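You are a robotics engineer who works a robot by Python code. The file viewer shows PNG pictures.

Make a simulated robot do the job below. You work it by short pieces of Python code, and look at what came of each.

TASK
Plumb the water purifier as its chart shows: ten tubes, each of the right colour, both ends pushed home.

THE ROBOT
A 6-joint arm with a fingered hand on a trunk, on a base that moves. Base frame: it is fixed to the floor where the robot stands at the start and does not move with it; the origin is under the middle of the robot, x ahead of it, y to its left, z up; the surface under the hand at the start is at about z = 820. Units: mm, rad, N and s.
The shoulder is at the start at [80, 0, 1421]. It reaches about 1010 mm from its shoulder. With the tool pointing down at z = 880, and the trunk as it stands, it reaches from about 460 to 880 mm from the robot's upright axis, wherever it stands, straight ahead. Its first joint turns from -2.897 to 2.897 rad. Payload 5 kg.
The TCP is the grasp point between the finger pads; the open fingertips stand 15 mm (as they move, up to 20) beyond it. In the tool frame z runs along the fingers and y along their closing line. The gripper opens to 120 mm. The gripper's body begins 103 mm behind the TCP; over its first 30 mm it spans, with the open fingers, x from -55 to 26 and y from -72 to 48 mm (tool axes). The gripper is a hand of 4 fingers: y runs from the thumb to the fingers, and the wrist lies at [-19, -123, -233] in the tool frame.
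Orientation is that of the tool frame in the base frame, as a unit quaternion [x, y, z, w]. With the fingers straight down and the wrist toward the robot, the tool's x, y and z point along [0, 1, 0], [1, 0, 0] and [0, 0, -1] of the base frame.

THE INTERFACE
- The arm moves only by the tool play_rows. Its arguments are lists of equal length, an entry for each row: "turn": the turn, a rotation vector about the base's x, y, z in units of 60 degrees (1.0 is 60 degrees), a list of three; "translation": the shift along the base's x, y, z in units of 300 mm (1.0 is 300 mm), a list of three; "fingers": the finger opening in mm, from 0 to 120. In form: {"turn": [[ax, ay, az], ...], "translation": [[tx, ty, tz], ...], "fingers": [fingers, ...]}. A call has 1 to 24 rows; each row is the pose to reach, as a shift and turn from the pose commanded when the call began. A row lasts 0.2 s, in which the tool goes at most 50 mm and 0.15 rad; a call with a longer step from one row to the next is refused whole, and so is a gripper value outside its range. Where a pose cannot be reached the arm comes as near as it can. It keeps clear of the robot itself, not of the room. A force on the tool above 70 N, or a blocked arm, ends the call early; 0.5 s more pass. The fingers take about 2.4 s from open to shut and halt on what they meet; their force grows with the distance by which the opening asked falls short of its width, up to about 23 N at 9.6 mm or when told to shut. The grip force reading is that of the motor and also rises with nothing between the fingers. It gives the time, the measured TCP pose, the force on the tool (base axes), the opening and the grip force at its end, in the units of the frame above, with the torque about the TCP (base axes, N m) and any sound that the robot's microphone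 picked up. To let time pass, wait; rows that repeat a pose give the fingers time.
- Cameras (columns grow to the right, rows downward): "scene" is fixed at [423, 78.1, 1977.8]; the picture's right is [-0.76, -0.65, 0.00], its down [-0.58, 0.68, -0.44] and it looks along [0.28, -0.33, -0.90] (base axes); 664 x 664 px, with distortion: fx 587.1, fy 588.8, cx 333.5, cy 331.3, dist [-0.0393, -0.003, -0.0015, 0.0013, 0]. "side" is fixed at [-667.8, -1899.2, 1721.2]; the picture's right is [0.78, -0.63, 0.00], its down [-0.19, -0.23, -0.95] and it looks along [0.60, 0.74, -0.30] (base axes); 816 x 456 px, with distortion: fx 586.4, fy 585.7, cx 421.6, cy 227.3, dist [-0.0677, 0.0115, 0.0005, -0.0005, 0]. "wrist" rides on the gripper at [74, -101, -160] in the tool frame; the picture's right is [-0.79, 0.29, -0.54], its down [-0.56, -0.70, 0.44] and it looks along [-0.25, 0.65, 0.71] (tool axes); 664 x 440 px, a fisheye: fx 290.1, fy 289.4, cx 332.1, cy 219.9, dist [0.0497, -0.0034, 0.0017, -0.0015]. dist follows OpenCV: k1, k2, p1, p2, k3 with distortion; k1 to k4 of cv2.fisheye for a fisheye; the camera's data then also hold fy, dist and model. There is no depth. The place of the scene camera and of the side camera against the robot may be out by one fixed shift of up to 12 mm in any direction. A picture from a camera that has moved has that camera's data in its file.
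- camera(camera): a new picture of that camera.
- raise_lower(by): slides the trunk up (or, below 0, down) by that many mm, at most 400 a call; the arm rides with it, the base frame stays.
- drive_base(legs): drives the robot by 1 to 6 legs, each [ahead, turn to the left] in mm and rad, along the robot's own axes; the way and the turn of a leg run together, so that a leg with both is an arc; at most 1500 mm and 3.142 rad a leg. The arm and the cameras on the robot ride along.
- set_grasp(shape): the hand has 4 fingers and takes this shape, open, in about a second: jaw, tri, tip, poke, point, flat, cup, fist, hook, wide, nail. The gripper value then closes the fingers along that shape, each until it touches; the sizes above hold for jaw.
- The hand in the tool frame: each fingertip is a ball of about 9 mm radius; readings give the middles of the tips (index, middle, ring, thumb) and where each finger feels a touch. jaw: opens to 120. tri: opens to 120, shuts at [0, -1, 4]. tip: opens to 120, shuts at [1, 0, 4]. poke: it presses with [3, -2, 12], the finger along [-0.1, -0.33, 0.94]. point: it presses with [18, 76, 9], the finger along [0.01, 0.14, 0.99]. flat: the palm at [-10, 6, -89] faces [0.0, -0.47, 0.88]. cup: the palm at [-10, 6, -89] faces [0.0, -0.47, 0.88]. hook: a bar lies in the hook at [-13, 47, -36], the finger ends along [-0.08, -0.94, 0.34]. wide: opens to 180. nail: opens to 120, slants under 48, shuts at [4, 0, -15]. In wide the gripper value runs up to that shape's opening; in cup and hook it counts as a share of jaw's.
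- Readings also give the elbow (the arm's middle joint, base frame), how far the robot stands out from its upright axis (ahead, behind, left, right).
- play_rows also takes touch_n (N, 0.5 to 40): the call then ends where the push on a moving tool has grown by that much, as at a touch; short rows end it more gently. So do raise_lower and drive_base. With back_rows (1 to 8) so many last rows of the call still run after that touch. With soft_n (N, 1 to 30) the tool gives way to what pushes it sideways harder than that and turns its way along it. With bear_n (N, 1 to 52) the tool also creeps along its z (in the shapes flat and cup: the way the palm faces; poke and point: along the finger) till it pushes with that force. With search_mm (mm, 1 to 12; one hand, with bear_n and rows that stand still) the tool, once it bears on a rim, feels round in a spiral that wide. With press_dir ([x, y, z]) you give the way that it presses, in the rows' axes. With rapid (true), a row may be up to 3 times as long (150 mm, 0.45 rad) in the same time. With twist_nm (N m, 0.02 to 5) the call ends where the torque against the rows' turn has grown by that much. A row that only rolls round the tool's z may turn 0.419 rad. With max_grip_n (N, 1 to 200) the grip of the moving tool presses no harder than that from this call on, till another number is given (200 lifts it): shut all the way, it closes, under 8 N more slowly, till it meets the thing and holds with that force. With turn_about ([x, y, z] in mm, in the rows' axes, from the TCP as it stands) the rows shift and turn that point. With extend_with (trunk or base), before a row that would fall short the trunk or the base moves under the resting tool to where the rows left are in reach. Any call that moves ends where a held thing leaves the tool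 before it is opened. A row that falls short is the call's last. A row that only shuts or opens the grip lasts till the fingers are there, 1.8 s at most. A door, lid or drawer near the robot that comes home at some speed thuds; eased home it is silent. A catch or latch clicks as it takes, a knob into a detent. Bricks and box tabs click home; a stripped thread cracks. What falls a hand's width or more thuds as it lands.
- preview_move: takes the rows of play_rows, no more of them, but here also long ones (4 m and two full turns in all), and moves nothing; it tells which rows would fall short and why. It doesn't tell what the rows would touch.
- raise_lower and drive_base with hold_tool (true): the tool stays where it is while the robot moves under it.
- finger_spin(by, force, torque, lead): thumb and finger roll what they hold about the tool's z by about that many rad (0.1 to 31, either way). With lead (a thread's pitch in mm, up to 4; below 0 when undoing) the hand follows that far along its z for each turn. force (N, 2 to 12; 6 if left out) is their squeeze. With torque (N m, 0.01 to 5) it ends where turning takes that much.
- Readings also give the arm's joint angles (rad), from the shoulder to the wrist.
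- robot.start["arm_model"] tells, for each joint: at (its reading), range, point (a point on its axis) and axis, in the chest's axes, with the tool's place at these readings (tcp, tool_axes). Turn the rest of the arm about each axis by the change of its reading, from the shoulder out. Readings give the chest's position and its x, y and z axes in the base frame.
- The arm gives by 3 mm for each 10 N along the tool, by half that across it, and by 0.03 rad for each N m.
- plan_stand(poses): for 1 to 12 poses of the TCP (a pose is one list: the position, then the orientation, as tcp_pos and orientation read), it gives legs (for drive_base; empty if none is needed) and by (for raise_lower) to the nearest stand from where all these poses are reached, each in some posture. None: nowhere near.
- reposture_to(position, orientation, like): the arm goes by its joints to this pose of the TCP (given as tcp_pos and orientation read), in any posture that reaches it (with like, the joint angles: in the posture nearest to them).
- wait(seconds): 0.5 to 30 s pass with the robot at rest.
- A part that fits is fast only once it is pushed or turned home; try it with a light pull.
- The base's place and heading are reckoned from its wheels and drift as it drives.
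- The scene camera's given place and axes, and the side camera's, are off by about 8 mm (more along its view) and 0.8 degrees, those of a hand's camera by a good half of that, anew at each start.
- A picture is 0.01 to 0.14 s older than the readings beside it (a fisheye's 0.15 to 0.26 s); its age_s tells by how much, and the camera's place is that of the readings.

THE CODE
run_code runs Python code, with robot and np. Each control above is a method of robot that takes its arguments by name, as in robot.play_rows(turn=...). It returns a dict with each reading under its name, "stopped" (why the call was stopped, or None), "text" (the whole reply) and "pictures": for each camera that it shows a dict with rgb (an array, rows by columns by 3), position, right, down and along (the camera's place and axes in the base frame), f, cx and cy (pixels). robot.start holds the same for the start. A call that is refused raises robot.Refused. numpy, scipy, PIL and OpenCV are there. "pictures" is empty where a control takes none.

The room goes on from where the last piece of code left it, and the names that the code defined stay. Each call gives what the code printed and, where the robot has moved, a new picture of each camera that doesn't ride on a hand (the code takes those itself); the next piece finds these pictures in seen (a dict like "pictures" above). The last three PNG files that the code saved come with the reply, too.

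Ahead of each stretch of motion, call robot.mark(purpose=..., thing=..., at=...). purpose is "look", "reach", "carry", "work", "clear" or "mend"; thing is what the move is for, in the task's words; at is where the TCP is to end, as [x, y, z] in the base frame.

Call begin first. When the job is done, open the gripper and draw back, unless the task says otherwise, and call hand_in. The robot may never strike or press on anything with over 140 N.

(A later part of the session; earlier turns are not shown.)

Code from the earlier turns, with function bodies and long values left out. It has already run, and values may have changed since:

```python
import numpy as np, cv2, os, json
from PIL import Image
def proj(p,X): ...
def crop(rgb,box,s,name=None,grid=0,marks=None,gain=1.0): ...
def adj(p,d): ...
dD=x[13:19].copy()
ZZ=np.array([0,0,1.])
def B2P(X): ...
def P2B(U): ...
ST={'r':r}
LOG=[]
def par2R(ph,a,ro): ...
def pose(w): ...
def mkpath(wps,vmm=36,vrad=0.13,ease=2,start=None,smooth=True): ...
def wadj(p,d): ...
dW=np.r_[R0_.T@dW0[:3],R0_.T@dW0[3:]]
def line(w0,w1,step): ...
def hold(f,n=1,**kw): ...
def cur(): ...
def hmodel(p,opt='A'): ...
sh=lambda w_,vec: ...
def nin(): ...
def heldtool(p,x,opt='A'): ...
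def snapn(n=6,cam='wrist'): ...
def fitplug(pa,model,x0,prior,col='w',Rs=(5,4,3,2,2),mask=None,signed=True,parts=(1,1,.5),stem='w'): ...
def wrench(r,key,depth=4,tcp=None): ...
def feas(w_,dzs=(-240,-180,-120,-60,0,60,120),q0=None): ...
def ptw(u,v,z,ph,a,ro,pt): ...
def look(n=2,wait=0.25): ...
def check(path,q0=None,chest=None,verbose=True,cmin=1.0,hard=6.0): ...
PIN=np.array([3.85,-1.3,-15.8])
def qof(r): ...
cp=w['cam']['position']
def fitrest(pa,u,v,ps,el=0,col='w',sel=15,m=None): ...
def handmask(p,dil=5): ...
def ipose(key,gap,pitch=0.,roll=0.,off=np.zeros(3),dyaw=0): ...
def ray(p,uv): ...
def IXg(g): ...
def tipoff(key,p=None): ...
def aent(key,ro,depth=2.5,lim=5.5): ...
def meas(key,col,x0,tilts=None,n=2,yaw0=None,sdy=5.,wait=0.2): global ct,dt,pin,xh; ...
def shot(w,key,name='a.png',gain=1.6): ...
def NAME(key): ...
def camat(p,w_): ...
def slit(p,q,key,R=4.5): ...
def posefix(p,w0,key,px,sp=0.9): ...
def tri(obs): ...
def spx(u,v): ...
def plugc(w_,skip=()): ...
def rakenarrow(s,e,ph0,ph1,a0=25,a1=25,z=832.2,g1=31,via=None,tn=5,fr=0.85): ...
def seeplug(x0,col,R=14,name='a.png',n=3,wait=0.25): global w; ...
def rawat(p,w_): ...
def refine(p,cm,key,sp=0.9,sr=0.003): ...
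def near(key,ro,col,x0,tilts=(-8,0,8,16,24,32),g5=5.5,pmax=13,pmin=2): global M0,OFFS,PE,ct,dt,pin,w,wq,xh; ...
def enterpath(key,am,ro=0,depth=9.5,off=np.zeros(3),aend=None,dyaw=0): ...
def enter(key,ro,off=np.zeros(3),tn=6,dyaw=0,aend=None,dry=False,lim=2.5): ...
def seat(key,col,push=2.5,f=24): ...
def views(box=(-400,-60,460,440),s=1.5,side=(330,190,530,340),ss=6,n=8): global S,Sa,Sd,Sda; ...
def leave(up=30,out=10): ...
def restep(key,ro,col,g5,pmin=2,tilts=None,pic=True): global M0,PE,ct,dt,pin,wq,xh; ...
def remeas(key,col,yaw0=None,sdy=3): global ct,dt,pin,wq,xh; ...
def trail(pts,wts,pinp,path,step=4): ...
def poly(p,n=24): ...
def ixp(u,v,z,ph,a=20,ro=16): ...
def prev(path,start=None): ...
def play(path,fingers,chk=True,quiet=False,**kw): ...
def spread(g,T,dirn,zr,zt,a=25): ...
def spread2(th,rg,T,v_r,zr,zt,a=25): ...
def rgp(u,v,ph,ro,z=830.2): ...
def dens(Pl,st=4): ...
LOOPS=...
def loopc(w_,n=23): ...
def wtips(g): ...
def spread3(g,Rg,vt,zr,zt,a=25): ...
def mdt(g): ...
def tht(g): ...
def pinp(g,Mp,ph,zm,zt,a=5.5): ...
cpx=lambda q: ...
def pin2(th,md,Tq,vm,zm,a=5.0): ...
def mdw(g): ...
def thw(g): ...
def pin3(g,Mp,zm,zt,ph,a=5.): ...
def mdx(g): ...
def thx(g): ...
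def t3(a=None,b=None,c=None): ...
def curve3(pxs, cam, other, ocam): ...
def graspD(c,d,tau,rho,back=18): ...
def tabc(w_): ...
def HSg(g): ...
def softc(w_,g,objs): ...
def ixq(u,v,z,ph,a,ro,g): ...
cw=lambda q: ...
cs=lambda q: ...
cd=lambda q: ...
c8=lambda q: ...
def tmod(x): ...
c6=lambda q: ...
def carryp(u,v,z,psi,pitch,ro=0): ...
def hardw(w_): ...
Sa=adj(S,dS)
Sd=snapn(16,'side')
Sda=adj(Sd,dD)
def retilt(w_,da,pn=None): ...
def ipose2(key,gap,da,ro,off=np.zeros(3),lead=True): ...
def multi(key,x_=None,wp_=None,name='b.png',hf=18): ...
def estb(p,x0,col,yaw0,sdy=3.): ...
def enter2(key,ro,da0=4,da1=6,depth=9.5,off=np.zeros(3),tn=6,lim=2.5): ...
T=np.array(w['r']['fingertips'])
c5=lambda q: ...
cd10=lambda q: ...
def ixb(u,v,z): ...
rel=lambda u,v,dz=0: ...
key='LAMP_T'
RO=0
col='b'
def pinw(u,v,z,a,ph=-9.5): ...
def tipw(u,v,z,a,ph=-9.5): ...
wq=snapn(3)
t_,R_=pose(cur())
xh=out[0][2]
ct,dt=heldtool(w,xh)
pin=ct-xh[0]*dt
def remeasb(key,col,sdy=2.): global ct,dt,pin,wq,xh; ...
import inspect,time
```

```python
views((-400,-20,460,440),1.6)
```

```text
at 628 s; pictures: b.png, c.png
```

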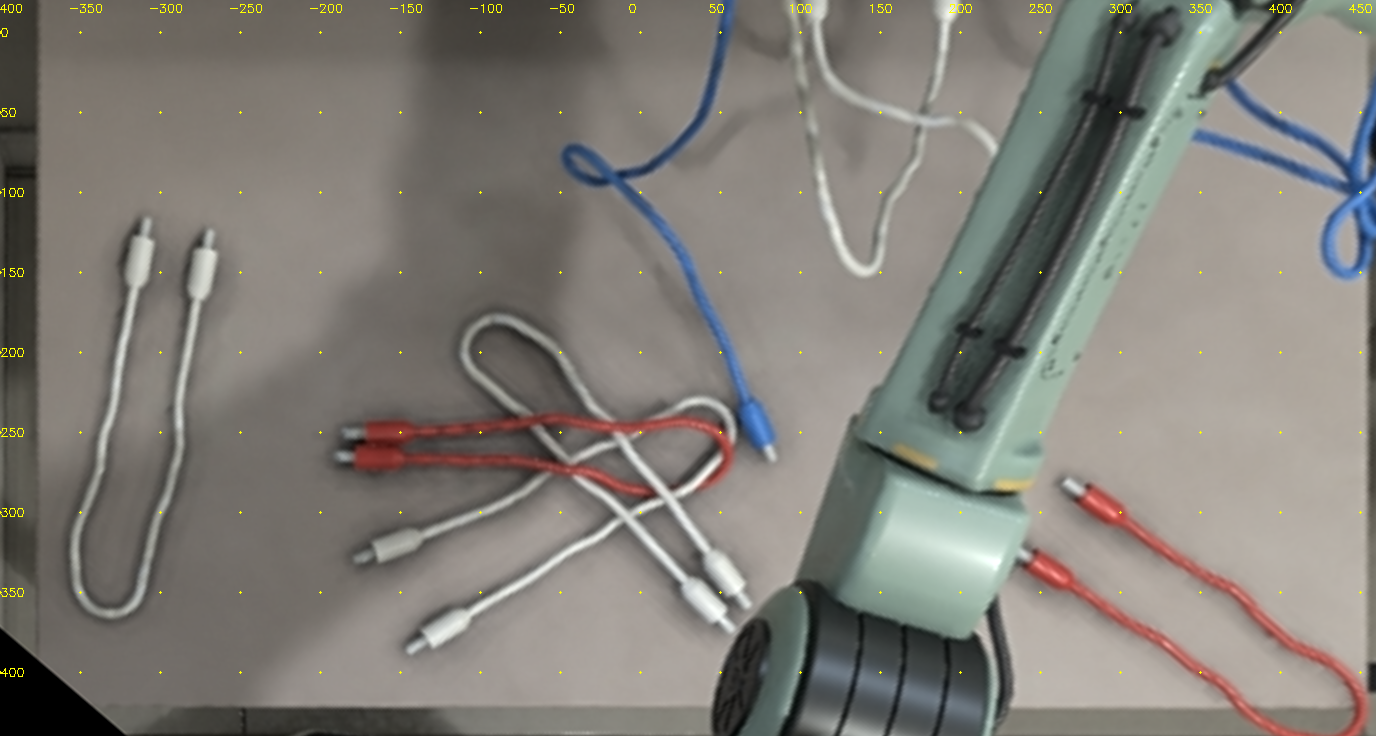

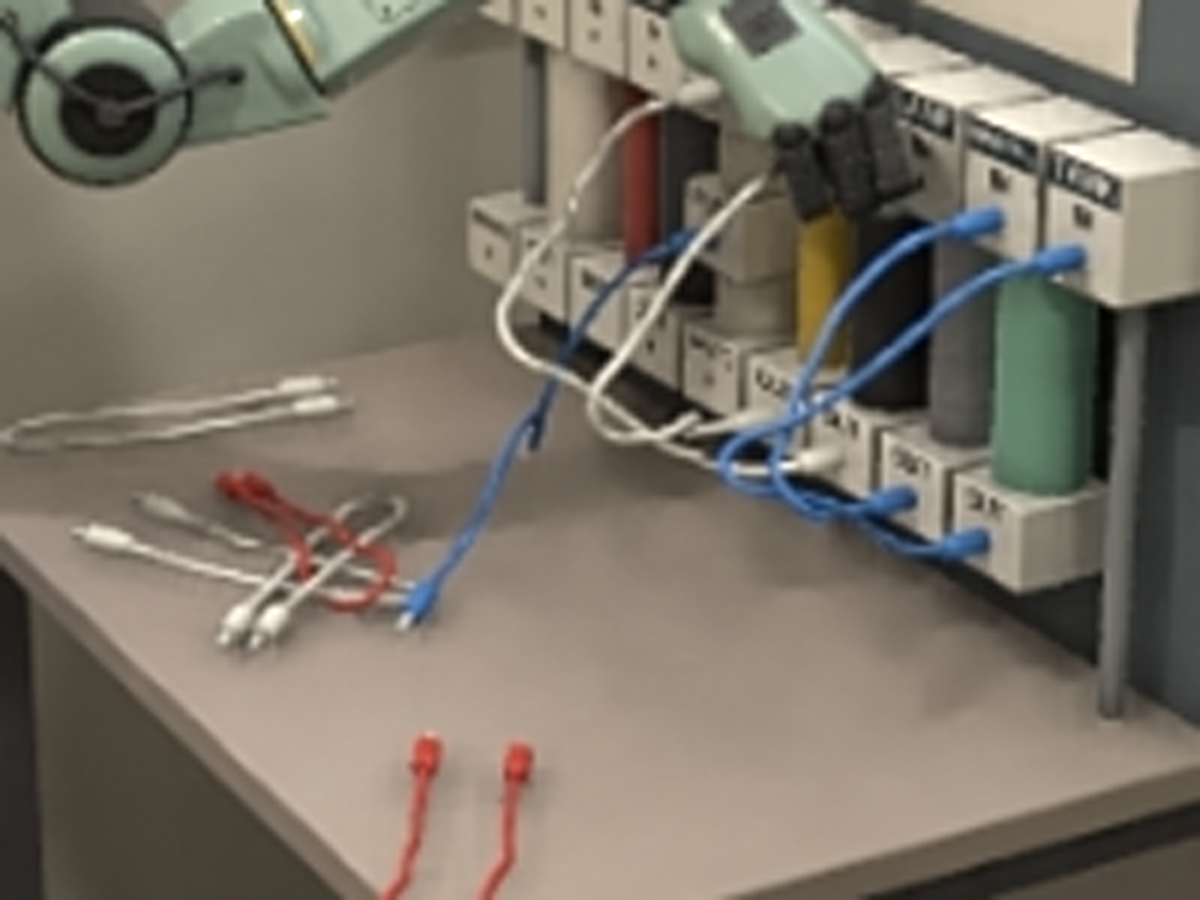

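```python
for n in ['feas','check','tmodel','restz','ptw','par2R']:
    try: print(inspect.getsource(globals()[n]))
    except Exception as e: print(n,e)
im1=crop(Sa['rgb'],(300,340,460,480),6,gain=1.3,grid=10); Image.fromarray(im1).save('a.png')
im2=crop(Sda['rgb'],(380,215,470,305),10,gain=1.5,grid=10); Image.fromarray(im2).save('b.png')
print(ST['r']['joints'] if 'joints' in ST['r'] else ST['r'].keys())
print([ (j['range']) for j in robot.start['arm_model']['joints']] if 'joints' in robot.start['arm_model'] else robot.start['arm_model'])
```

```text
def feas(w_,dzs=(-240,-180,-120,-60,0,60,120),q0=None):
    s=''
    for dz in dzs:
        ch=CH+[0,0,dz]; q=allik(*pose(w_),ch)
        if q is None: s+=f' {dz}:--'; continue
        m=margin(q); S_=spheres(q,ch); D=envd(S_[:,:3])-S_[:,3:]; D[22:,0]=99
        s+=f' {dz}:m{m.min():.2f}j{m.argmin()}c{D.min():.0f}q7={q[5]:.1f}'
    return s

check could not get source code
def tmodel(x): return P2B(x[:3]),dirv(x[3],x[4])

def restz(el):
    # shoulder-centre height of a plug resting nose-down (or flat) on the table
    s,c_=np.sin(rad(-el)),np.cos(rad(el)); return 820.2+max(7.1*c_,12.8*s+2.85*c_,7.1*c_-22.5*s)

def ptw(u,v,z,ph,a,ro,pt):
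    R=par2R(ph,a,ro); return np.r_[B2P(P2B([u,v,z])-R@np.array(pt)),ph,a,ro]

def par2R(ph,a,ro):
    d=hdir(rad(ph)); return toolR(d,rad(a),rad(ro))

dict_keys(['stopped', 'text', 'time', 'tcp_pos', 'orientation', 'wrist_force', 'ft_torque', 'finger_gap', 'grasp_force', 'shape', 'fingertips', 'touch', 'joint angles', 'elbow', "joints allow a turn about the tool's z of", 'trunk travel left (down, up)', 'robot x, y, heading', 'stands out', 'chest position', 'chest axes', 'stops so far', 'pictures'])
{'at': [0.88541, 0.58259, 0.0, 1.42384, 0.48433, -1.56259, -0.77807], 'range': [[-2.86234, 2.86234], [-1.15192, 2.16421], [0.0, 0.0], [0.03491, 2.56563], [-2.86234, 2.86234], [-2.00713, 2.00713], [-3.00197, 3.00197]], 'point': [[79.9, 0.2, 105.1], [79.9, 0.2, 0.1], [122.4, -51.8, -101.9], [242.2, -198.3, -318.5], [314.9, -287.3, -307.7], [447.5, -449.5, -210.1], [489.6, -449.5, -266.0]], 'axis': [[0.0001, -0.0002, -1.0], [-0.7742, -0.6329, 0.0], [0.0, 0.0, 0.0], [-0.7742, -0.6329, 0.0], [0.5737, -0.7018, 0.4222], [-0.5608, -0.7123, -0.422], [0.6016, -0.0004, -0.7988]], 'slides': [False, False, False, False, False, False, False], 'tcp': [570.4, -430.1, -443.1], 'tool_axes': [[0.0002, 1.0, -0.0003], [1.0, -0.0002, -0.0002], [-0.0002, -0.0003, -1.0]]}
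at 628 s; pictures: a.png, b.png
```

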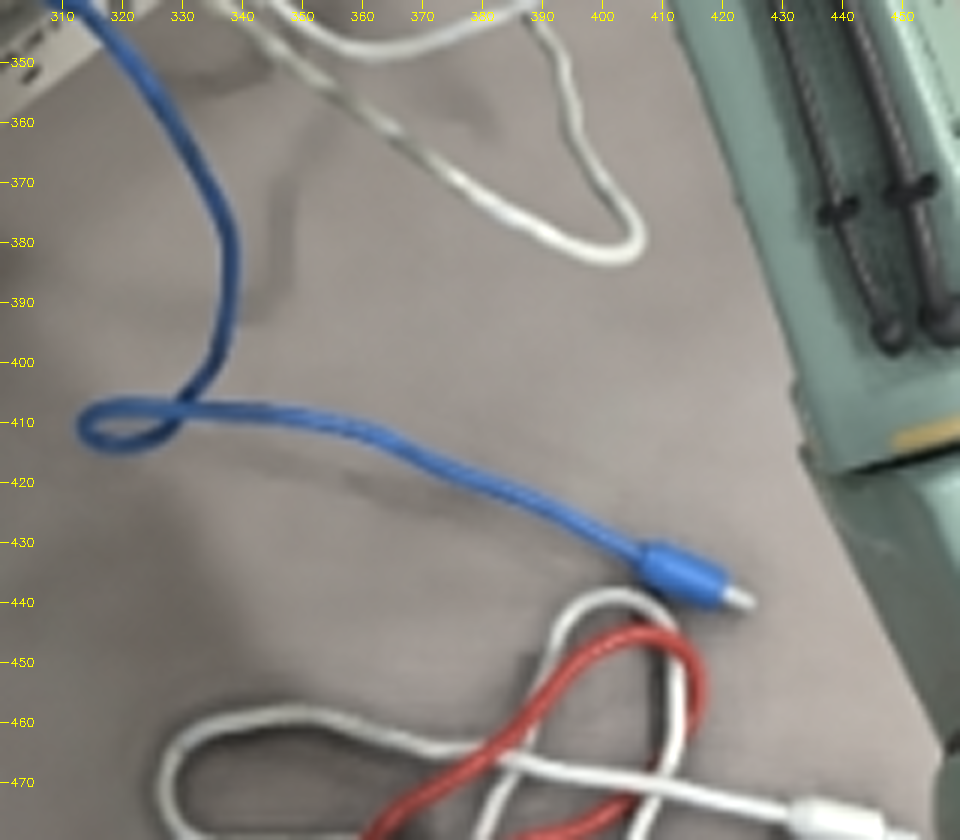

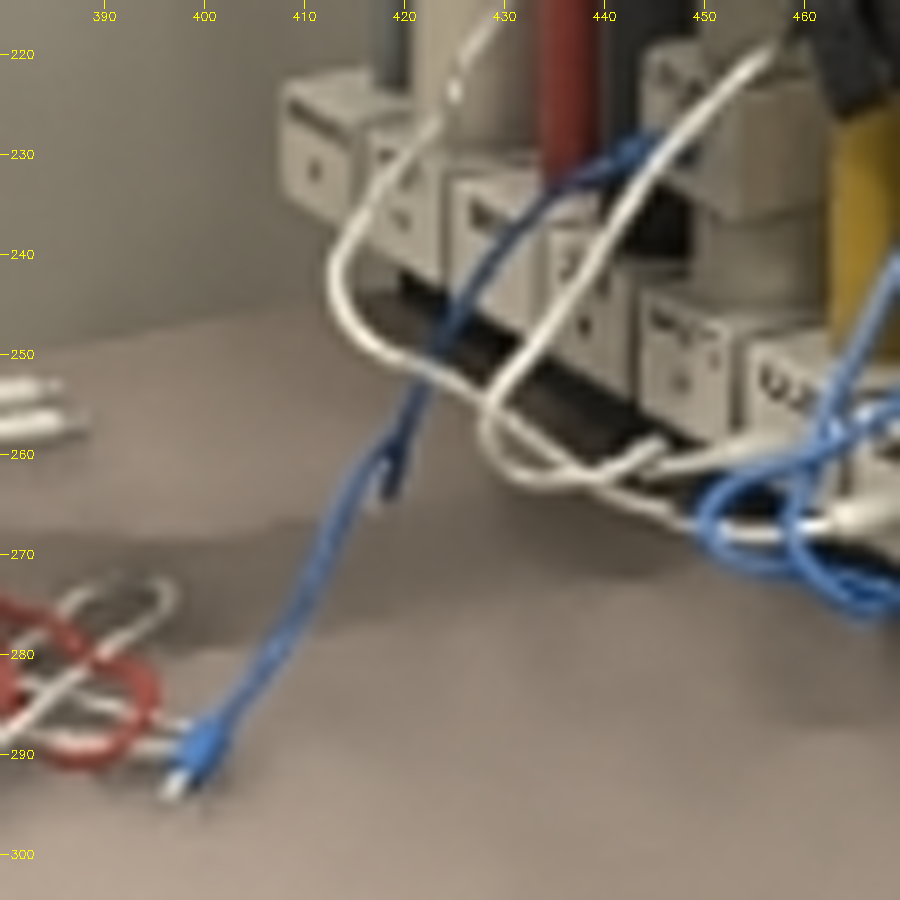

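```python
sc=[(425,440),(420,438),(406,432),(395,426),(385,421),(370,415),(355,410),(340,408),(328,407.5)]
sd=[(396,294.5),(398,292),(402,287),(405,283),(408,279),(410.5,274),(413,268),(415,263),(417,260),(419,258)]
print(curve3(sc,Sa,np.array(sd,float),Sda))
sc2=[(312,340),(322,354),(332,369),(338,381),(337,395),(331,405),(325,412),(317,413)]
sd2=[(444,229),(436,233),(430,239),(425,247),(422,253),(420,259),(419,263),(418.5,264.5)]
print(curve3(sc2,Sa,np.array(sd2,float),Sda))
xb,inf=fitrest(Sa,79,255,-158,-20,col='b'); print(xb.round(1),inf['rms'],inf['W'])
for ph in (150,165,180,194):
  for a in (0,12,25):
    for ro in (-30,0,30):
        print(ph,a,ro,feas(ptw(74,240,836,ph,a,ro,PIN),dzs=(-150,-50,47,140)))
print(ST['r']['joint angles'])
```

```text
[[ 85. 267. 823.   0.]
 [ 80. 257. 826.   0.]
 [ 64. 231. 836.   0.]
 [ 53. 210. 847.   0.]
 [ 42. 191. 856.   0.]
 [ 23. 166. 874.   0.]
 [  4. 143. 891.   0.]
 [-17. 123. 895.   0.]
 [-33. 106. 894.   0.]]
[[   3.   21. 1010.    0.]
 [   1.   50.  999.    0.]
 [   2.   77.  977.    0.]
 [   1.   95.  953.    0.]
 [ -10.  105.  919.    0.]
 [ -25.  105.  890.    0.]
 [ -38.  102.  867.    0.]
 [ -51.   93.  866.    0.]]
[  77.5  255.4  827.  -149.5  -17.3] 0.57 30.0
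150 0 -30  -150:m0.10j4c65q7=-1.4 -50:m0.21j4c68q7=-1.6 47:m0.35j4c68q7=-2.0 140:--
150 0 0  -150:m-0.04j4c71q7=-1.2 -50:m0.17j4c71q7=-1.4 47:m0.39j4c71q7=-1.6 140:m0.64j4c71q7=-1.8
150 0 30  -150:m-0.17j4c47q7=-1.3 -50:m0.09j4c47q7=-1.3 47:m0.36j4c47q7=-1.4 140:m0.65j4c47q7=-1.4
150 12 -30  -150:m-0.01j4c60q7=-1.3 -50:m0.10j4c60q7=-1.6 47:m0.32j4c60q7=-2.0 140:--
150 12 0  -150:m-0.13j4c60q7=-1.1 -50:m0.07j4c60q7=-1.3 47:m0.30j4c60q7=-1.5 140:m0.50j2c60q7=-1.8
150 12 30  -150:m-0.25j4c40q7=-1.2 -50:m0.00j4c40q7=-1.2 47:m0.28j4c40q7=-1.3 140:m0.61j4c40q7=-1.3
150 25 -30  -150:m-0.11j4c47q7=-1.3 -50:m0.03j4c47q7=-1.6 47:-- 140:--
150 25 0  -150:m-0.20j4c46q7=-1.1 -50:m0.00j4c46q7=-1.3 47:m0.28j4c46q7=-1.5 140:--
150 25 30  -150:m-0.30j4c27q7=-1.0 -50:m-0.05j4c27q7=-1.1 47:m0.25j4c27q7=-1.2 140:--
165 0 -30  -150:m-0.07j4c68q7=-1.5 -50:m0.05j4c68q7=-1.8 47:m0.27j4c68q7=-2.2 140:--
165 0 0  -150:m-0.15j4c71q7=-1.4 -50:m0.05j4c71q7=-1.6 47:m0.28j4c71q7=-1.8 140:m0.56j4c71q7=-2.0
165 0 30  -150:m-0.20j4c47q7=-1.5 -50:m0.06j4c47q7=-1.6 47:m0.33j4c47q7=-1.6 140:m0.62j4c47q7=-1.6
165 12 -30  -150:m-0.17j4c60q7=-1.5 -50:m-0.02j4c60q7=-1.8 47:-- 140:--
165 12 0  -150:m-0.23j4c60q7=-1.4 -50:m-0.03j4c60q7=-1.6 47:m0.22j4c60q7=-1.7 140:--
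165 12 30  -150:m-0.28j4c40q7=-1.4 -50:m-0.03j4c40q7=-1.5 47:m0.25j4c40q7=-1.5 140:m0.59j4c40q7=-1.5
165 25 -30  -150:m-0.25j4c47q7=-1.5 -50:-- 47:-- 140:--
165 25 0  -150:m-0.29j4c46q7=-1.3 -50:m-0.07j4c46q7=-1.5 47:m0.32j4c46q7=-1.8 140:--
165 25 30  -150:m-0.34j4c27q7=-1.3 -50:m-0.08j4c27q7=-1.3 47:m0.23j4c27q7=-1.4 140:--
180 0 -30  -150:m-0.23j4c68q7=-1.7 -50:m-0.07j4c68q7=-2.0 47:-- 140:--
180 0 0  -150:m-0.26j4c71q7=-1.7 -50:m-0.05j4c71q7=-1.9 47:m0.19j4c71q7=-2.0 140:m0.46j2c71q7=-2.3
180 0 30  -150:m-0.24j4c47q7=-1.8 -50:m0.03j4c47q7=-1.8 47:m0.30j4c47q7=-1.9 140:m0.59j4c47q7=-1.9
180 12 -30  -150:m-0.30j4c60q7=-1.7 -50:-- 47:-- 140:--
180 12 0  -150:m-0.33j4c60q7=-1.6 -50:m-0.11j4c60q7=-1.8 47:m0.17j4c60q7=-2.0 140:--
180 12 30  -150:m-0.31j4c40q7=-1.7 -50:m-0.06j4c40q7=-1.7 47:m0.22j4c40q7=-1.7 140:m0.56j4c40q7=-1.8
180 25 -30  -150:m-0.33j4c47q7=-1.8 -50:-- 47:-- 140:--
180 25 0  -150:m-0.38j4c46q7=-1.5 -50:m-0.12j4c46q7=-1.7 47:-- 140:--
180 25 30  -150:m-0.37j4c27q7=-1.6 -50:m-0.11j4c27q7=-1.6 47:m0.20j4c27q7=-1.6 140:--
194 0 -30  -150:m-0.35j4c68q7=-1.9 -50:m-0.07j4c68q7=-2.4 47:-- 140:--
194 0 0  -150:m-0.35j4c71q7=-1.9 -50:m-0.14j4c71q7=-2.1 47:m0.12j4c71q7=-2.2 140:--
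194 0 30  -150:m-0.27j4c47q7=-2.0 -50:m-0.00j4c47q7=-2.1 47:m0.27j4c47q7=-2.1 140:m0.56j4c47q7=-2.1
194 12 -30  -150:m-0.39j4c60q7=-1.9 -50:-- 47:-- 140:--
194 12 0  -150:m-0.41j4c60q7=-1.8 -50:m-0.17j4c60q7=-2.0 47:m0.15j4c60q7=-2.2 140:--
194 12 30  -150:m-0.34j4c40q7=-1.9 -50:m-0.08j4c40q7=-1.9 47:m0.20j4c40q7=-1.9 140:m0.53j4c40q7=-2.0
194 25 -30  -150:-- -50:-- 47:-- 140:--
194 25 0  -150:m-0.44j4c46q7=-1.8 -50:m-0.16j4c46q7=-2.0 47:-- 140:--
194 25 30  -150:m-0.39j4c27q7=-1.8 -50:m-0.13j4c27q7=-1.8 47:m0.18j4c27q7=-1.8 140:--
[-0.353, 0.67, 0.0, 1.389, -0.581, -1.578, 1.414]
at 628 s; pictures: none, as the robot has not moved
```

```python
print(LOOPS.keys() if isinstance(LOOPS,dict) else type(LOOPS), PIN)
B3c=dens(np.array([[3,21,1010],[1,50,999],[2,77,977],[1,95,953],[-10,105,919],[-25,105,890],[-38,102,867],[-51,93,866],[-48,97,885],[-33,106,894],[-17,123,895],[4,143,891],[23,166,874]],float),3)
OB=dict(LOOPS); OB['B3']=B3c
gc=ptw(47,200,851,31,25,0,PIN); R_=par2R(*gc[3:]); pre=sh(gc,-38*R_[:,2])
c0=cur()
wp=[sh(c0,-50*nin())+[0,0,10,0,0,0],[215,170,1120,0,24,0],[130,285,1040,15,25,0],[70,250,930,29,25,0],pre]
P=mkpath(wp,vmm=38)
for p in P: print(p.round(0),softc(p,40,OB))
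print(softc(gc,40,OB))
check(P); prev(P)
for ph,a,ro,uv in ((-45,25,0,(-150,105)),(-45,35,0,(-150,115)),(-55,35,0,(-140,125)),(-55,30,-15,(-140,125)),(-55,30,15,(-140,125))):
    print(ph,a,ro,feas(ptw(*uv,845,ph,a,ro,PIN),dzs=(0,47,100)))
```

```text
dict_keys(['W1', 'W2', 'B', 'B3']) [  3.85  -1.3  -15.8 ]
[ 236.   37. 1092.   -9.   22.    0.] W1:19(14) W2:153(14) B:24(16) B3:197(14) tab 276 hard 58
[ 234.   60. 1097.   -8.   23.    0.] W1:25(14) W2:144(14) B:38(16) B3:201(14) tab 281 hard 81
[ 231.   95. 1104.   -7.   23.    0.] W1:40(14) W2:134(14) B:63(16) B3:210(14) tab 288 hard 110
[ 224.  129. 1111.   -4.   23.    0.] W1:64(14) W2:129(14) B:90(16) B3:219(14) tab 295 hard 123
[ 212.  162. 1110.   -0.   24.    0.] W1:85(14) W2:124(14) B:116(16) B3:225(14) tab 294 hard 166
[ 196.  192. 1100.    3.   24.    0.] W1:97(14) W2:116(14) B:137(16) B3:225(14) tab 284 hard 206
[ 179.  219. 1086.    6.   24.    0.] W1:107(14) W2:110(14) B:156(16) B3:224(14) tab 270 hard 235
[ 160.  243. 1068.   10.   25.    0.] W1:114(14) W2:108(14) B:176(16) B3:224(14) tab 252 hard 257
[ 140.  262. 1046.   13.   25.    0.] W1:113(24) W2:104(24) B:192(15) B3:217(14) tab 229 hard 272
[ 120.  271. 1018.   18.   25.    0.] W1:104(23) W2:89(23) B:203(15) B3:197(14) tab 202 hard 244
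[102. 269. 988.  22.  25.   0.] W1:83(23) W2:66(16) B:209(15) B3:171(24) tab 172 hard 214
[ 87. 258. 958.  25.  25.   0.] W1:64(16) W2:42(16) B:213(15) B3:140(24) tab 142 hard 184
[ 74. 244. 928.  28.  25.   0.] W1:50(16) W2:26(15) B:201(15) B3:110(24) tab 112 hard 154
[ 63. 228. 899.  30.  25.   0.] W1:36(15) W2:21(15) B:188(15) B3:80(24) tab 82 hard 125
[ 57. 217. 879.  31.  25.   0.] W1:33(15) W2:29(9) B:180(15) B3:62(24) tab 63 hard 105
[ 55. 210. 869.  31.  25.   0.] W1:33(9) W2:28(9) B:176(15) B3:54(24) tab 53 hard 95
W1:34(9) W2:45(9) B:174(15) B3:45(24) tab 19 hard 61
rows 16 ik True margin (0.26, 2, 8) hard (57.7, 9, 'front', 0) fingers (33.1, 14, 'front', 0) dq 0.16 q_end [ 0.4  -0.13  1.86 -0.21 -0.99  0.96]
every row is in reach
fingertips at the last pose, as now bent (base frame): [[553.0, -274.0, 887.0], [516.0, -283.0, 927.0], [493.0, -290.0, 926.0], [544.0, -265.0, 887.0]]
-45 25 0  0:m0.07j5c29q7=2.9 47:-- 100:--
-45 35 0  0:m-0.04j5c42q7=3.0 47:-- 100:--
-55 35 0  0:-- 47:-- 100:--
-55 30 -15  0:-- 47:-- 100:--
-55 30 15  0:m-0.07j5c41q7=3.1 47:m-0.12j5c41q7=-3.1 100:--
at 628 s; pictures: scene, side
```

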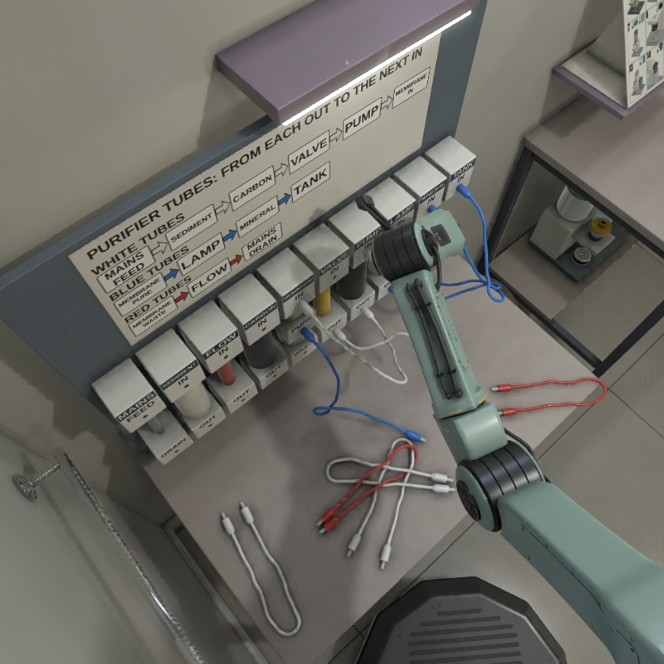

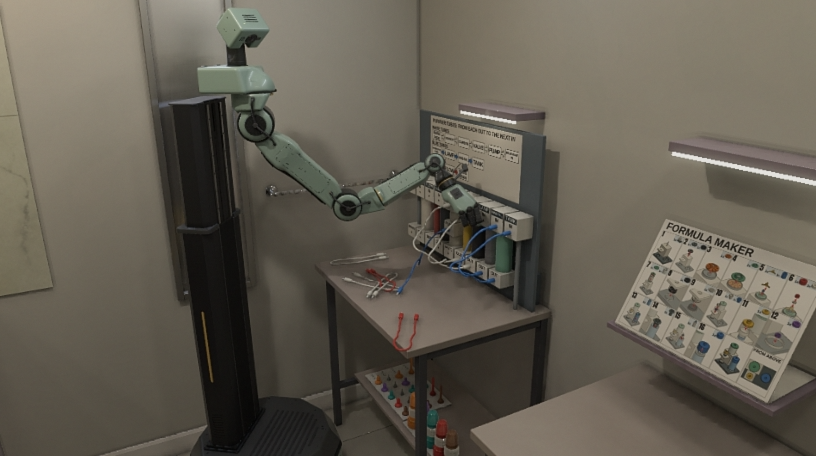

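```python
for ph,a,ro,uv in ((-25,25,0,(-150,105)),(-35,25,0,(-150,105)),(-35,15,0,(-150,115)),(-35,25,15,(-150,115))):
    print(ph,a,ro,feas(ptw(*uv,845,ph,a,ro,PIN),dzs=(47,)))
for ph in (110,130,150,170): print(ph,feas(ptw(-170,140,830,ph,20,0,PIN),dzs=(47,)))
robot.mark(purpose='mend',thing='dropped end of the blue tube',at=P2B(gc[:3]).tolist())
fs=np.clip(np.linspace(0,1,len(P))*70,0,36).round(0).tolist()
r=play(P,fs)
w=look(3)
Image.fromarray(np.clip(w['rgb']*1.3,0,255).astype(np.uint8)).resize((1328,880),Image.BICUBIC).save('a.png')
```

```text
-25 25 0  47:m0.36j5c55q7=2.6
-35 25 0  47:m0.13j5c44q7=2.9
-35 15 0  47:m0.29j5c30q7=2.7
-35 25 15  47:m0.26j5c47q7=2.7
110  47:m0.92j4c46q7=-0.5
130  47:m0.74j4c46q7=-0.8
150  47:m0.62j4c46q7=-1.2
170  47:--
rows 16 ik True margin (0.26, 2, 8) hard (57.7, 9, 'front', 0) fingers (33.1, 14, 'front', 0) dq 0.16 q_end [ 0.4  -0.13  1.86 -0.21 -0.99  0.96]
t631.8 at [ 54.3 209.4 868.8  31.1  25.   -0.1] F [0.2 0.2 0.3] gap 36.0 grip 0.1 tips [2.9, 28.4, -15.2] [1.5, -27.8, -16.8] {'stops so far': '1, the hardest at 90 N'}
true [ 53.9 210.9 868.8  31.3  25.    0.1] cmd [ 54.7 210.4 869.5  31.   25.    0. ] holes 2
at 632 s; pictures: scene, side, a.png
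```

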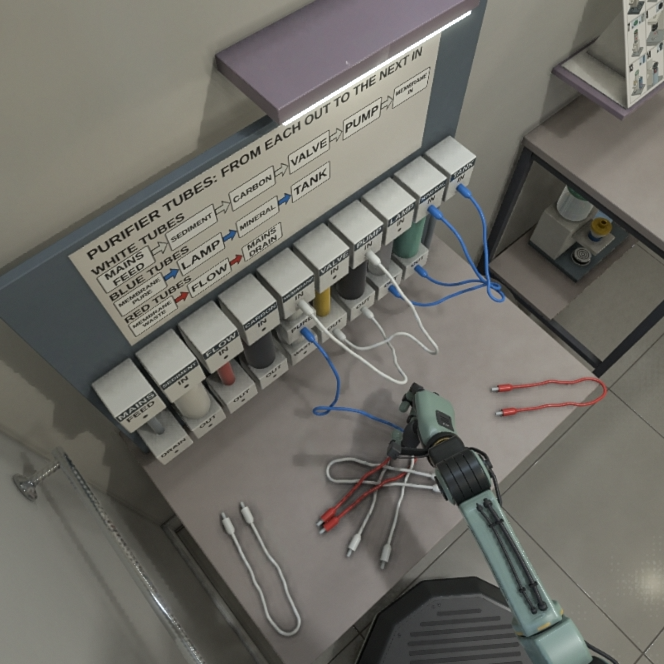

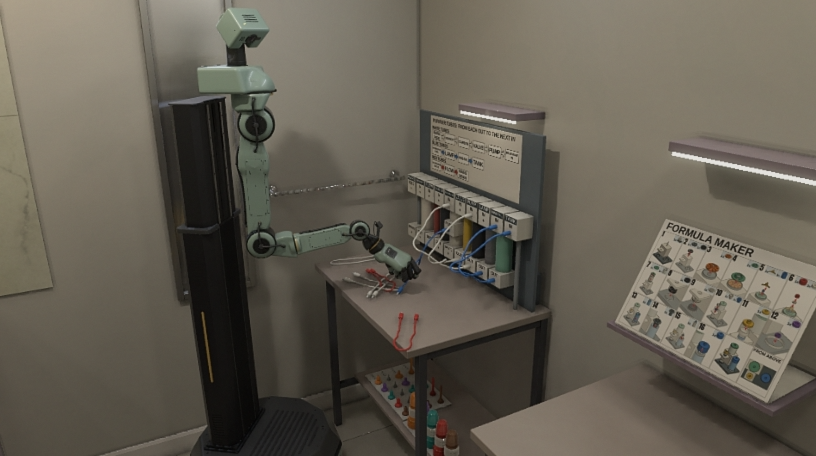

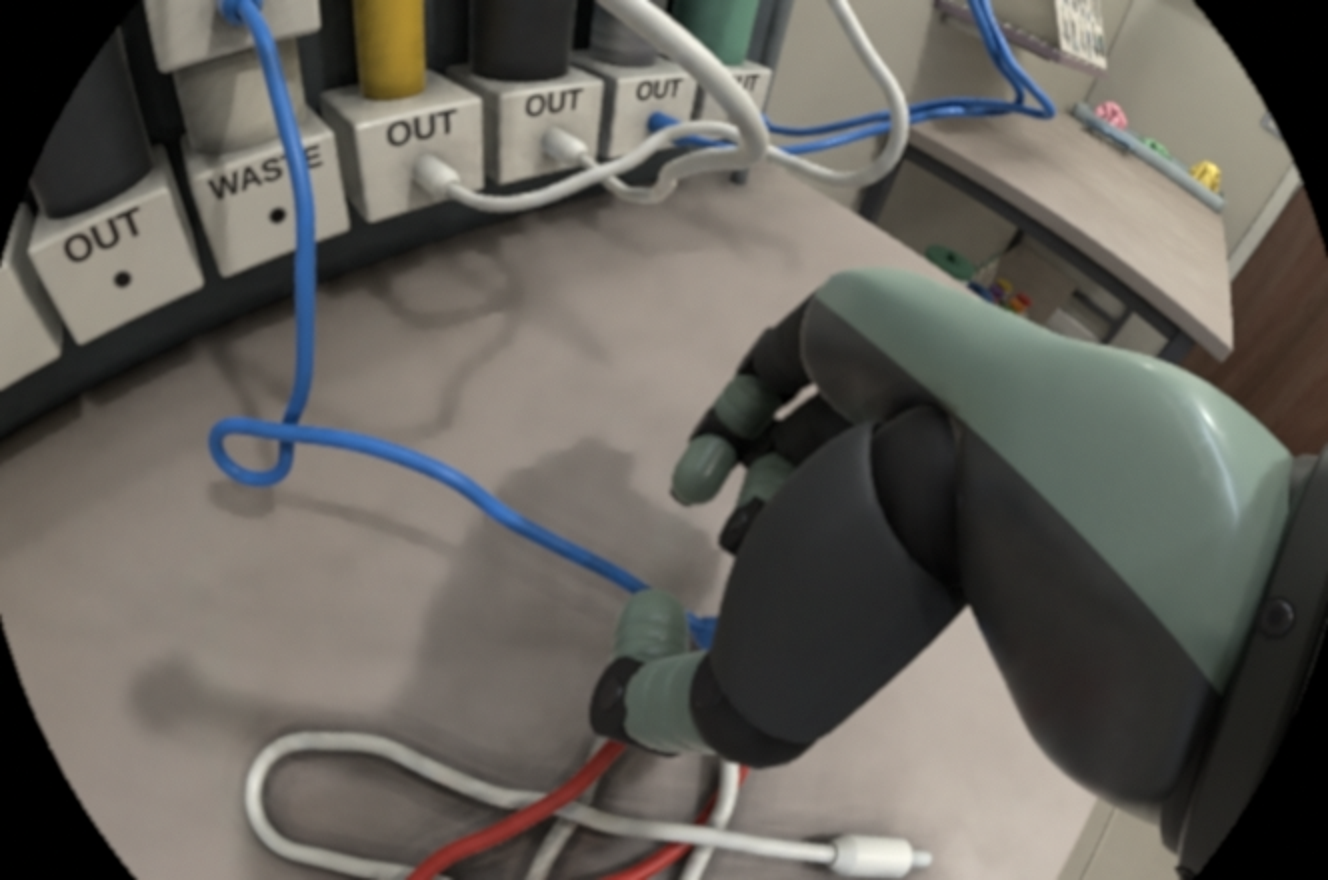

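```python
def bluec(rgb,x,y0,y1):
    c=rgb[y0:y1,x].astype(float); b=np.clip(c[:,2]-c[:,0]-10,0,None); return (b*np.arange(y0,y1)).sum()/b.sum()
wl=np.array([(x,bluec(w['rgb'],x,205,305)) for x in range(200,312,6)])
sl=np.array([(x,bluec(Sa['rgb'],x,400,440)) for x in range(345,406,3)])
dl=[]
for y in range(264,286,2):
    c=Sda['rgb'][y,400:418].astype(float); b=np.clip(c[:,2]-c[:,0]-2,0,None); dl.append(((b*np.arange(400,418)).sum()/b.sum(),y))
dl=np.array(dl)
np.set_printoptions(suppress=True)
A=curve3(wl,w['cam'],sl,Sa); B=curve3(wl,w['cam'],dl,Sda); C=curve3(sl,Sa,dl,Sda)
print(np.c_[A,B]); print(C)
```

```text
[[  1. 142. 894.   0.   1. 141. 891.   1.]
 [  4. 146. 893.   0.   4. 144. 891.   0.]
 [  6. 149. 892.   0.   7. 147. 889.   0.]
 [  9. 152. 891.   0.   9. 150. 888.   0.]
 [ 11. 155. 889.   0.  12. 153. 886.   0.]
 [ 13. 158. 887.   0.  14. 156. 884.   0.]
 [ 16. 160. 883.   0.  17. 159. 882.   0.]
 [ 19. 163. 879.   0.  19. 162. 878.   0.]
 [ 21. 167. 876.   0.  21. 166. 874.   0.]
 [ 23. 170. 874.   0.  23. 169. 872.   0.]
 [ 25. 174. 872.   0.  26. 172. 869.   0.]
 [ 28. 177. 869.   0.  29. 176. 867.   0.]
 [ 31. 180. 866.   0.  31. 179. 865.   0.]
 [ 33. 183. 865.   0.  34. 182. 863.   0.]
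 [ 36. 186. 861.   0.  36. 186. 860.   0.]
 [ 38. 190. 860.   0.  39. 189. 859.   0.]
 [ 41. 194. 859.   0.  42. 193. 856.   0.]
 [ 43. 198. 858.   0.  44. 197. 855.   0.]
 [ 46. 201. 855.   0.  47. 201. 853.   0.]]
[[-10. 131. 886.   7.]
 [ -6. 135. 888.   5.]
 [ -2. 138. 889.   2.]
 [  2. 142. 890.   0.]
 [  6. 146. 889.   0.]
 [ 10. 151. 886.   0.]
 [ 14. 156. 883.   0.]
 [ 17. 161. 879.   0.]
 [ 21. 166. 874.   0.]
 [ 25. 171. 870.   0.]
 [ 28. 176. 866.   0.]
 [ 32. 181. 864.   0.]
 [ 36. 185. 861.   0.]
 [ 40. 190. 858.   0.]
 [ 43. 196. 855.   0.]
 [ 47. 201. 852.   0.]
 [ 50. 206. 849.   0.]
 [ 53. 212. 846.   0.]
 [ 56. 218. 843.   0.]
 [ 59. 222. 845.   5.]
 [ 62. 227. 846.  11.]]
at 632 s; pictures: none, as the robot has not moved
```

```python
ST['cmd']=w['true'].copy()
gc=ptw(47,201,852.5,31,25,0,PIN)
P=mkpath([gc],vmm=14,ease=1)
r=play(P,np.linspace(33,20,len(P)).round(0).tolist(),chk=False)
r=hold(0,1,max_grip_n=200)
w=look(2)
Image.fromarray(crop(w['rgb'],(220,180,440,400),4,gain=1.3)).save('a.png')
```

```text
t633.0 at [ 47.8 196.9 837.8  31.2  25.   -0.1] F [ 0.   0.2 -0.2] gap 21.7 grip 1.3 tips [3.9, 18.8, -14.6] [3.3, -20.8, -16.7] {'stops so far': '1, the hardest at 90 N'}
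t634.9 at [ 47.9 197.1 837.8  31.1  25.   -0.2] F [-0.4  0.3 -0.1] mean [ 0.1 -0.1 -0. ] gap 0.3 grip 23.2 tips [5.3, 4.5, -15.3] [3.2, -11.2, -17.0] {'stops so far': '1, the hardest at 90 N'}
true [ 46.2 197.4 836.8  31.1  25.4   0.1] cmd [ 46.5 197.6 836.6  31.   25.    0. ] holes 2
at 635 s; pictures: scene, side, a.png
```

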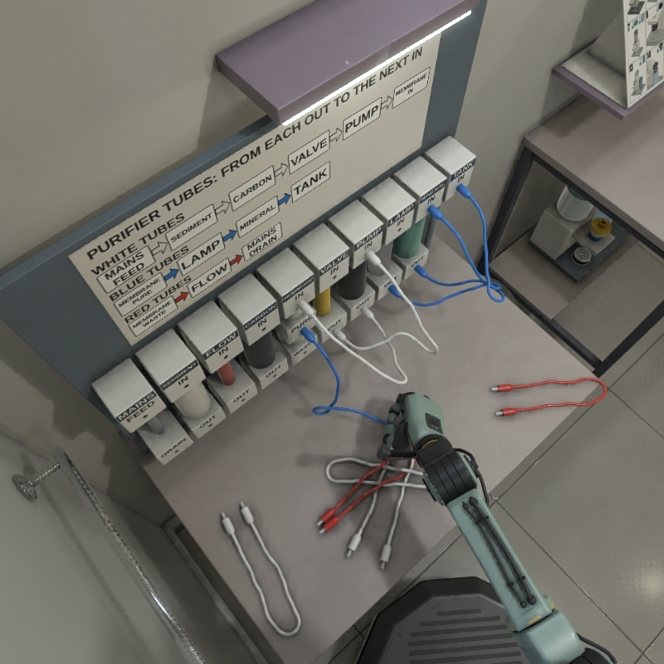

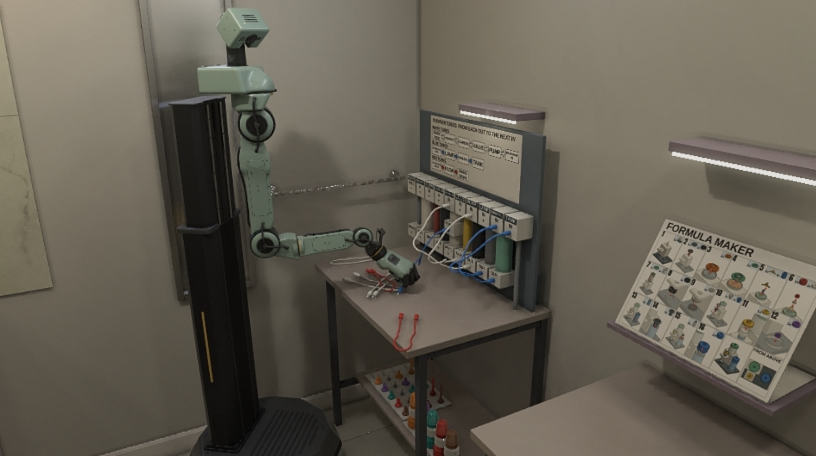

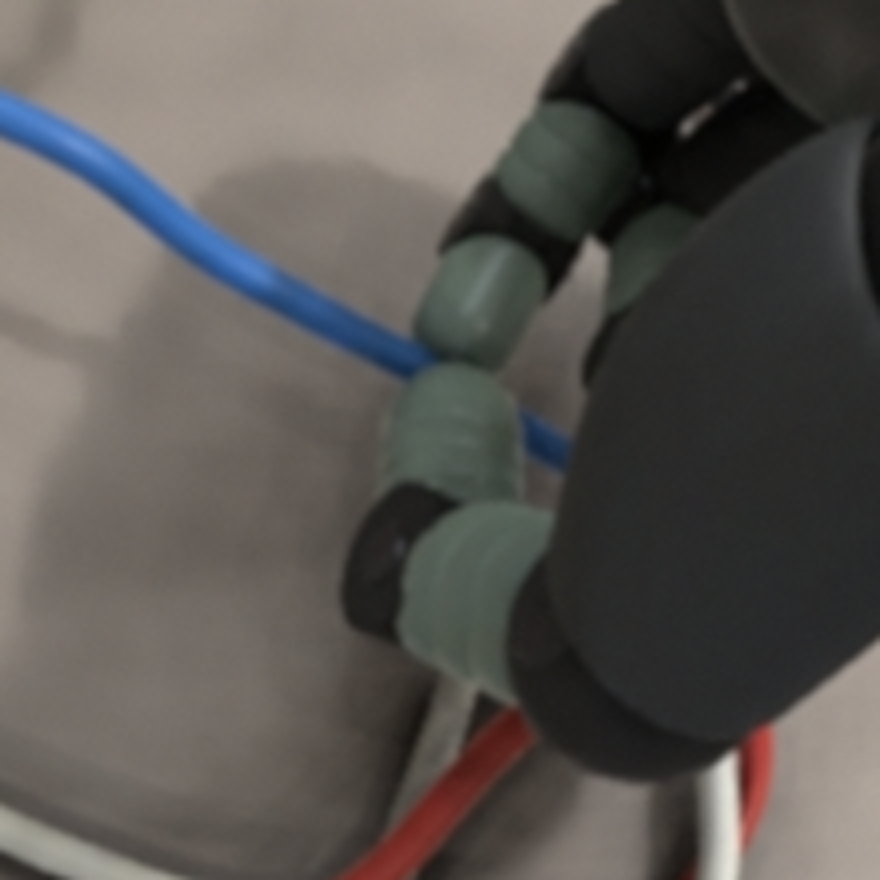

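```python
print(ST['r']['touch'],ST['r']['fingertips'])
t_,R_=pose(w['true']); T=np.array(ST['r']['fingertips']); print([B2P(t_+R_@x).round(1) for x in T])
cp=P2B(np.array([[33,183,864],[38,190,859.5],[43,197,856],[47,201,853.3],[50,206,849.5],[53,212,846.5],[56,218,843]],float))
mk=[tuple(q)+((255,255,0),) for q in proj(w['cam'],cp)]+[tuple(q)+((255,0,255),) for q in proj(w['cam'],t_+T[[0,3]]@R_.T)]
Image.fromarray(crop(w['rgb'],(280,230,400,330),8,gain=1.5,marks=mk)).save('a.png')
Sd=snapn(10,'side'); Sdb=adj(Sd,dD)
mk=[tuple(q)+((255,255,0),) for q in proj(Sdb,cp)]+[tuple(q)+((255,0,255),) for q in proj(Sdb,t_+T[[0,3]]@R_.T)]
Image.fromarray(crop(Sd['rgb'],(385,255,435,300),16,gain=1.8,marks=mk)).save('b.png')
```

```text
Traceback (most recent call last):
  File "code319", line 1, in <module>
    print(ST['r']['touch'],ST['r']['fingertips'])
          ~~~~~~~^^^^^^^^^
KeyError: 'touch'
at 635 s; pictures: none, as the robot has not moved
```

```python
t_,R_=pose(w['true']); T=np.array(ST['r']['fingertips']); print([B2P(t_+R_@x).round(1) for x in T])
cp=P2B(np.array([[33,183,864],[38,190,859.5],[43,197,856],[47,201,853.3],[50,206,849.5],[53,212,846.5],[56,218,843]],float))
mk=[tuple(q)+((255,255,0),) for q in proj(w['cam'],cp)]+[tuple(q)+((255,0,255),) for q in proj(w['cam'],t_+T[[0,3]]@R_.T)]
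Image.fromarray(crop(w['rgb'],(280,230,400,330),8,gain=1.5,marks=mk)).save('a.png')
Sd=snapn(10,'side'); Sdb=adj(Sd,dD)
mk=[tuple(q)+((255,255,0),) for q in proj(Sdb,cp)]+[tuple(q)+((255,0,255),) for q in proj(Sdb,t_+T[[0,3]]@R_.T)]
Image.fromarray(crop(Sd['rgb'],(385,255,435,300),16,gain=1.8,marks=mk)).save('b.png')
```

```text
[array([ 51. , 196.6, 852.8]), array([ 62.4, 231.3, 890.1]), array([ 71.5, 254.4, 888.6]), array([ 38.9, 206.9, 853.5])]
at 636 s; pictures: a.png, b.png
```

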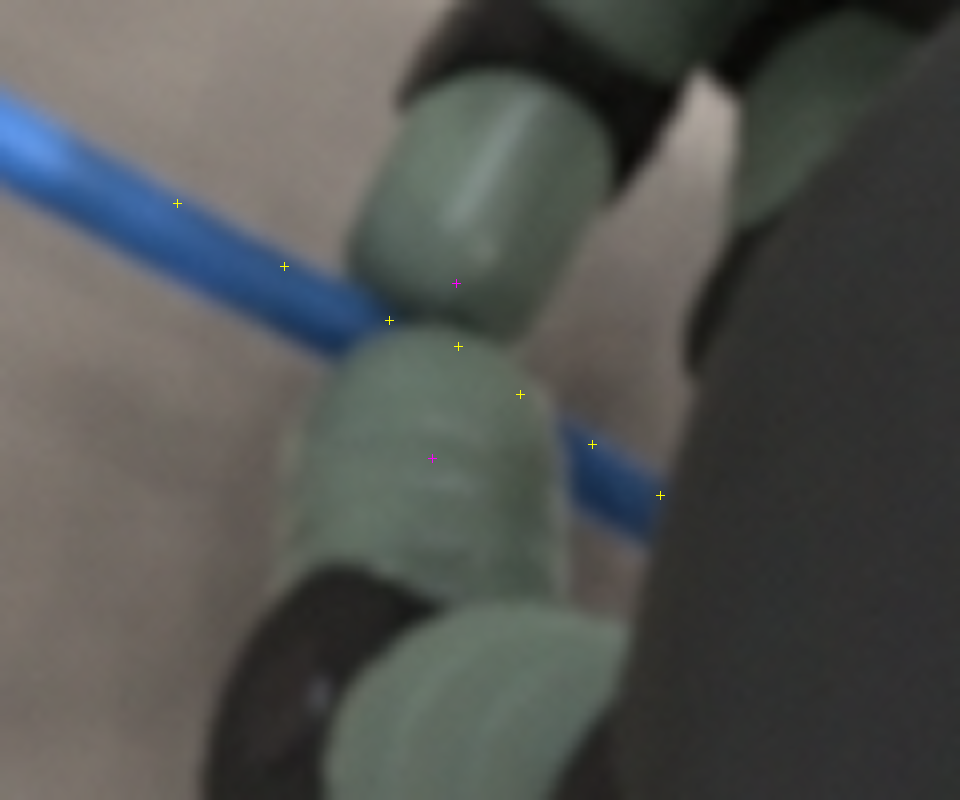

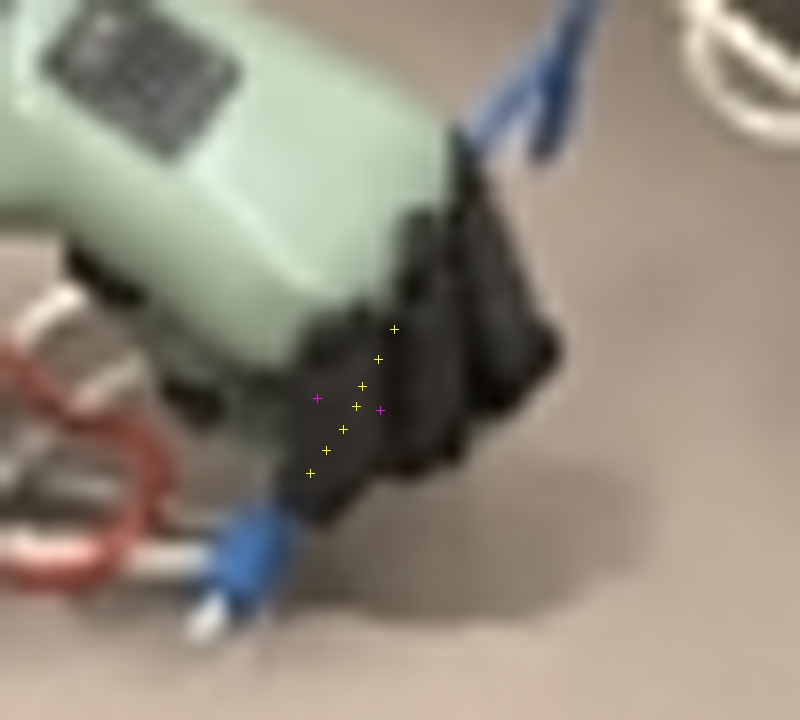

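```python
ST['cmd']=w['true'].copy()
robot.mark(purpose='mend',thing='dropped end of the blue tube',at=P2B([47,196,826]).tolist())
r=hold(22,1)
g2=sh(ptw(48.5,201,852.5,31,25,0,PIN),12.5*par2R(31,25,0)[:,2]); print(g2.round(1),softc(g2,22,{}))
r=play(line(cur(),g2,4.5),22,chk=False)
r=hold(0,1)
w=look(2)
Image.fromarray(crop(w['rgb'],(220,180,440,400),4,gain=1.3)).save('a.png')
```

```text
t636.9 at [ 47.9 197.1 837.9  31.1  25.   -0.2] F [-0.7 -0.5  0.2] mean [-0.1  0.2 -0.1] gap 22.9 grip 0.1 tips [4.2, 21.5, -13.8] [3.3, -20.5, -15.9] {'stops so far': '1, the hardest at 90 N'}
[ 45.3 193.1 825.2  31.   25.    0. ]  tab 9 hard 51
t637.9 at [ 47.4 192.5 826.   30.7  24.9  -0.3] F [-0.1  0.2 -0.5] gap 22.9 grip 0.1 tips [4.2, 20.6, -14.6] [2.6, -20.9, -16.9] {'stops so far': '1, the hardest at 90 N'}
t639.4 at [ 47.5 192.9 825.9  30.7  24.8  -0.3] F [-0.1  0.5 -0.1] mean [ 0.2 -0.  -0.1] gap 0.2 grip 23.1 tips [7.1, 7.4, -14.2] [3.6, -12.9, -16.1] {'stops so far': '1, the hardest at 90 N'}
true [ 47.1 193.2 826.2  30.6  24.9  -0.6] cmd [ 45.3 193.1 825.2  31.   25.    0. ] holes 2
at 640 s; pictures: scene, side, a.png
```

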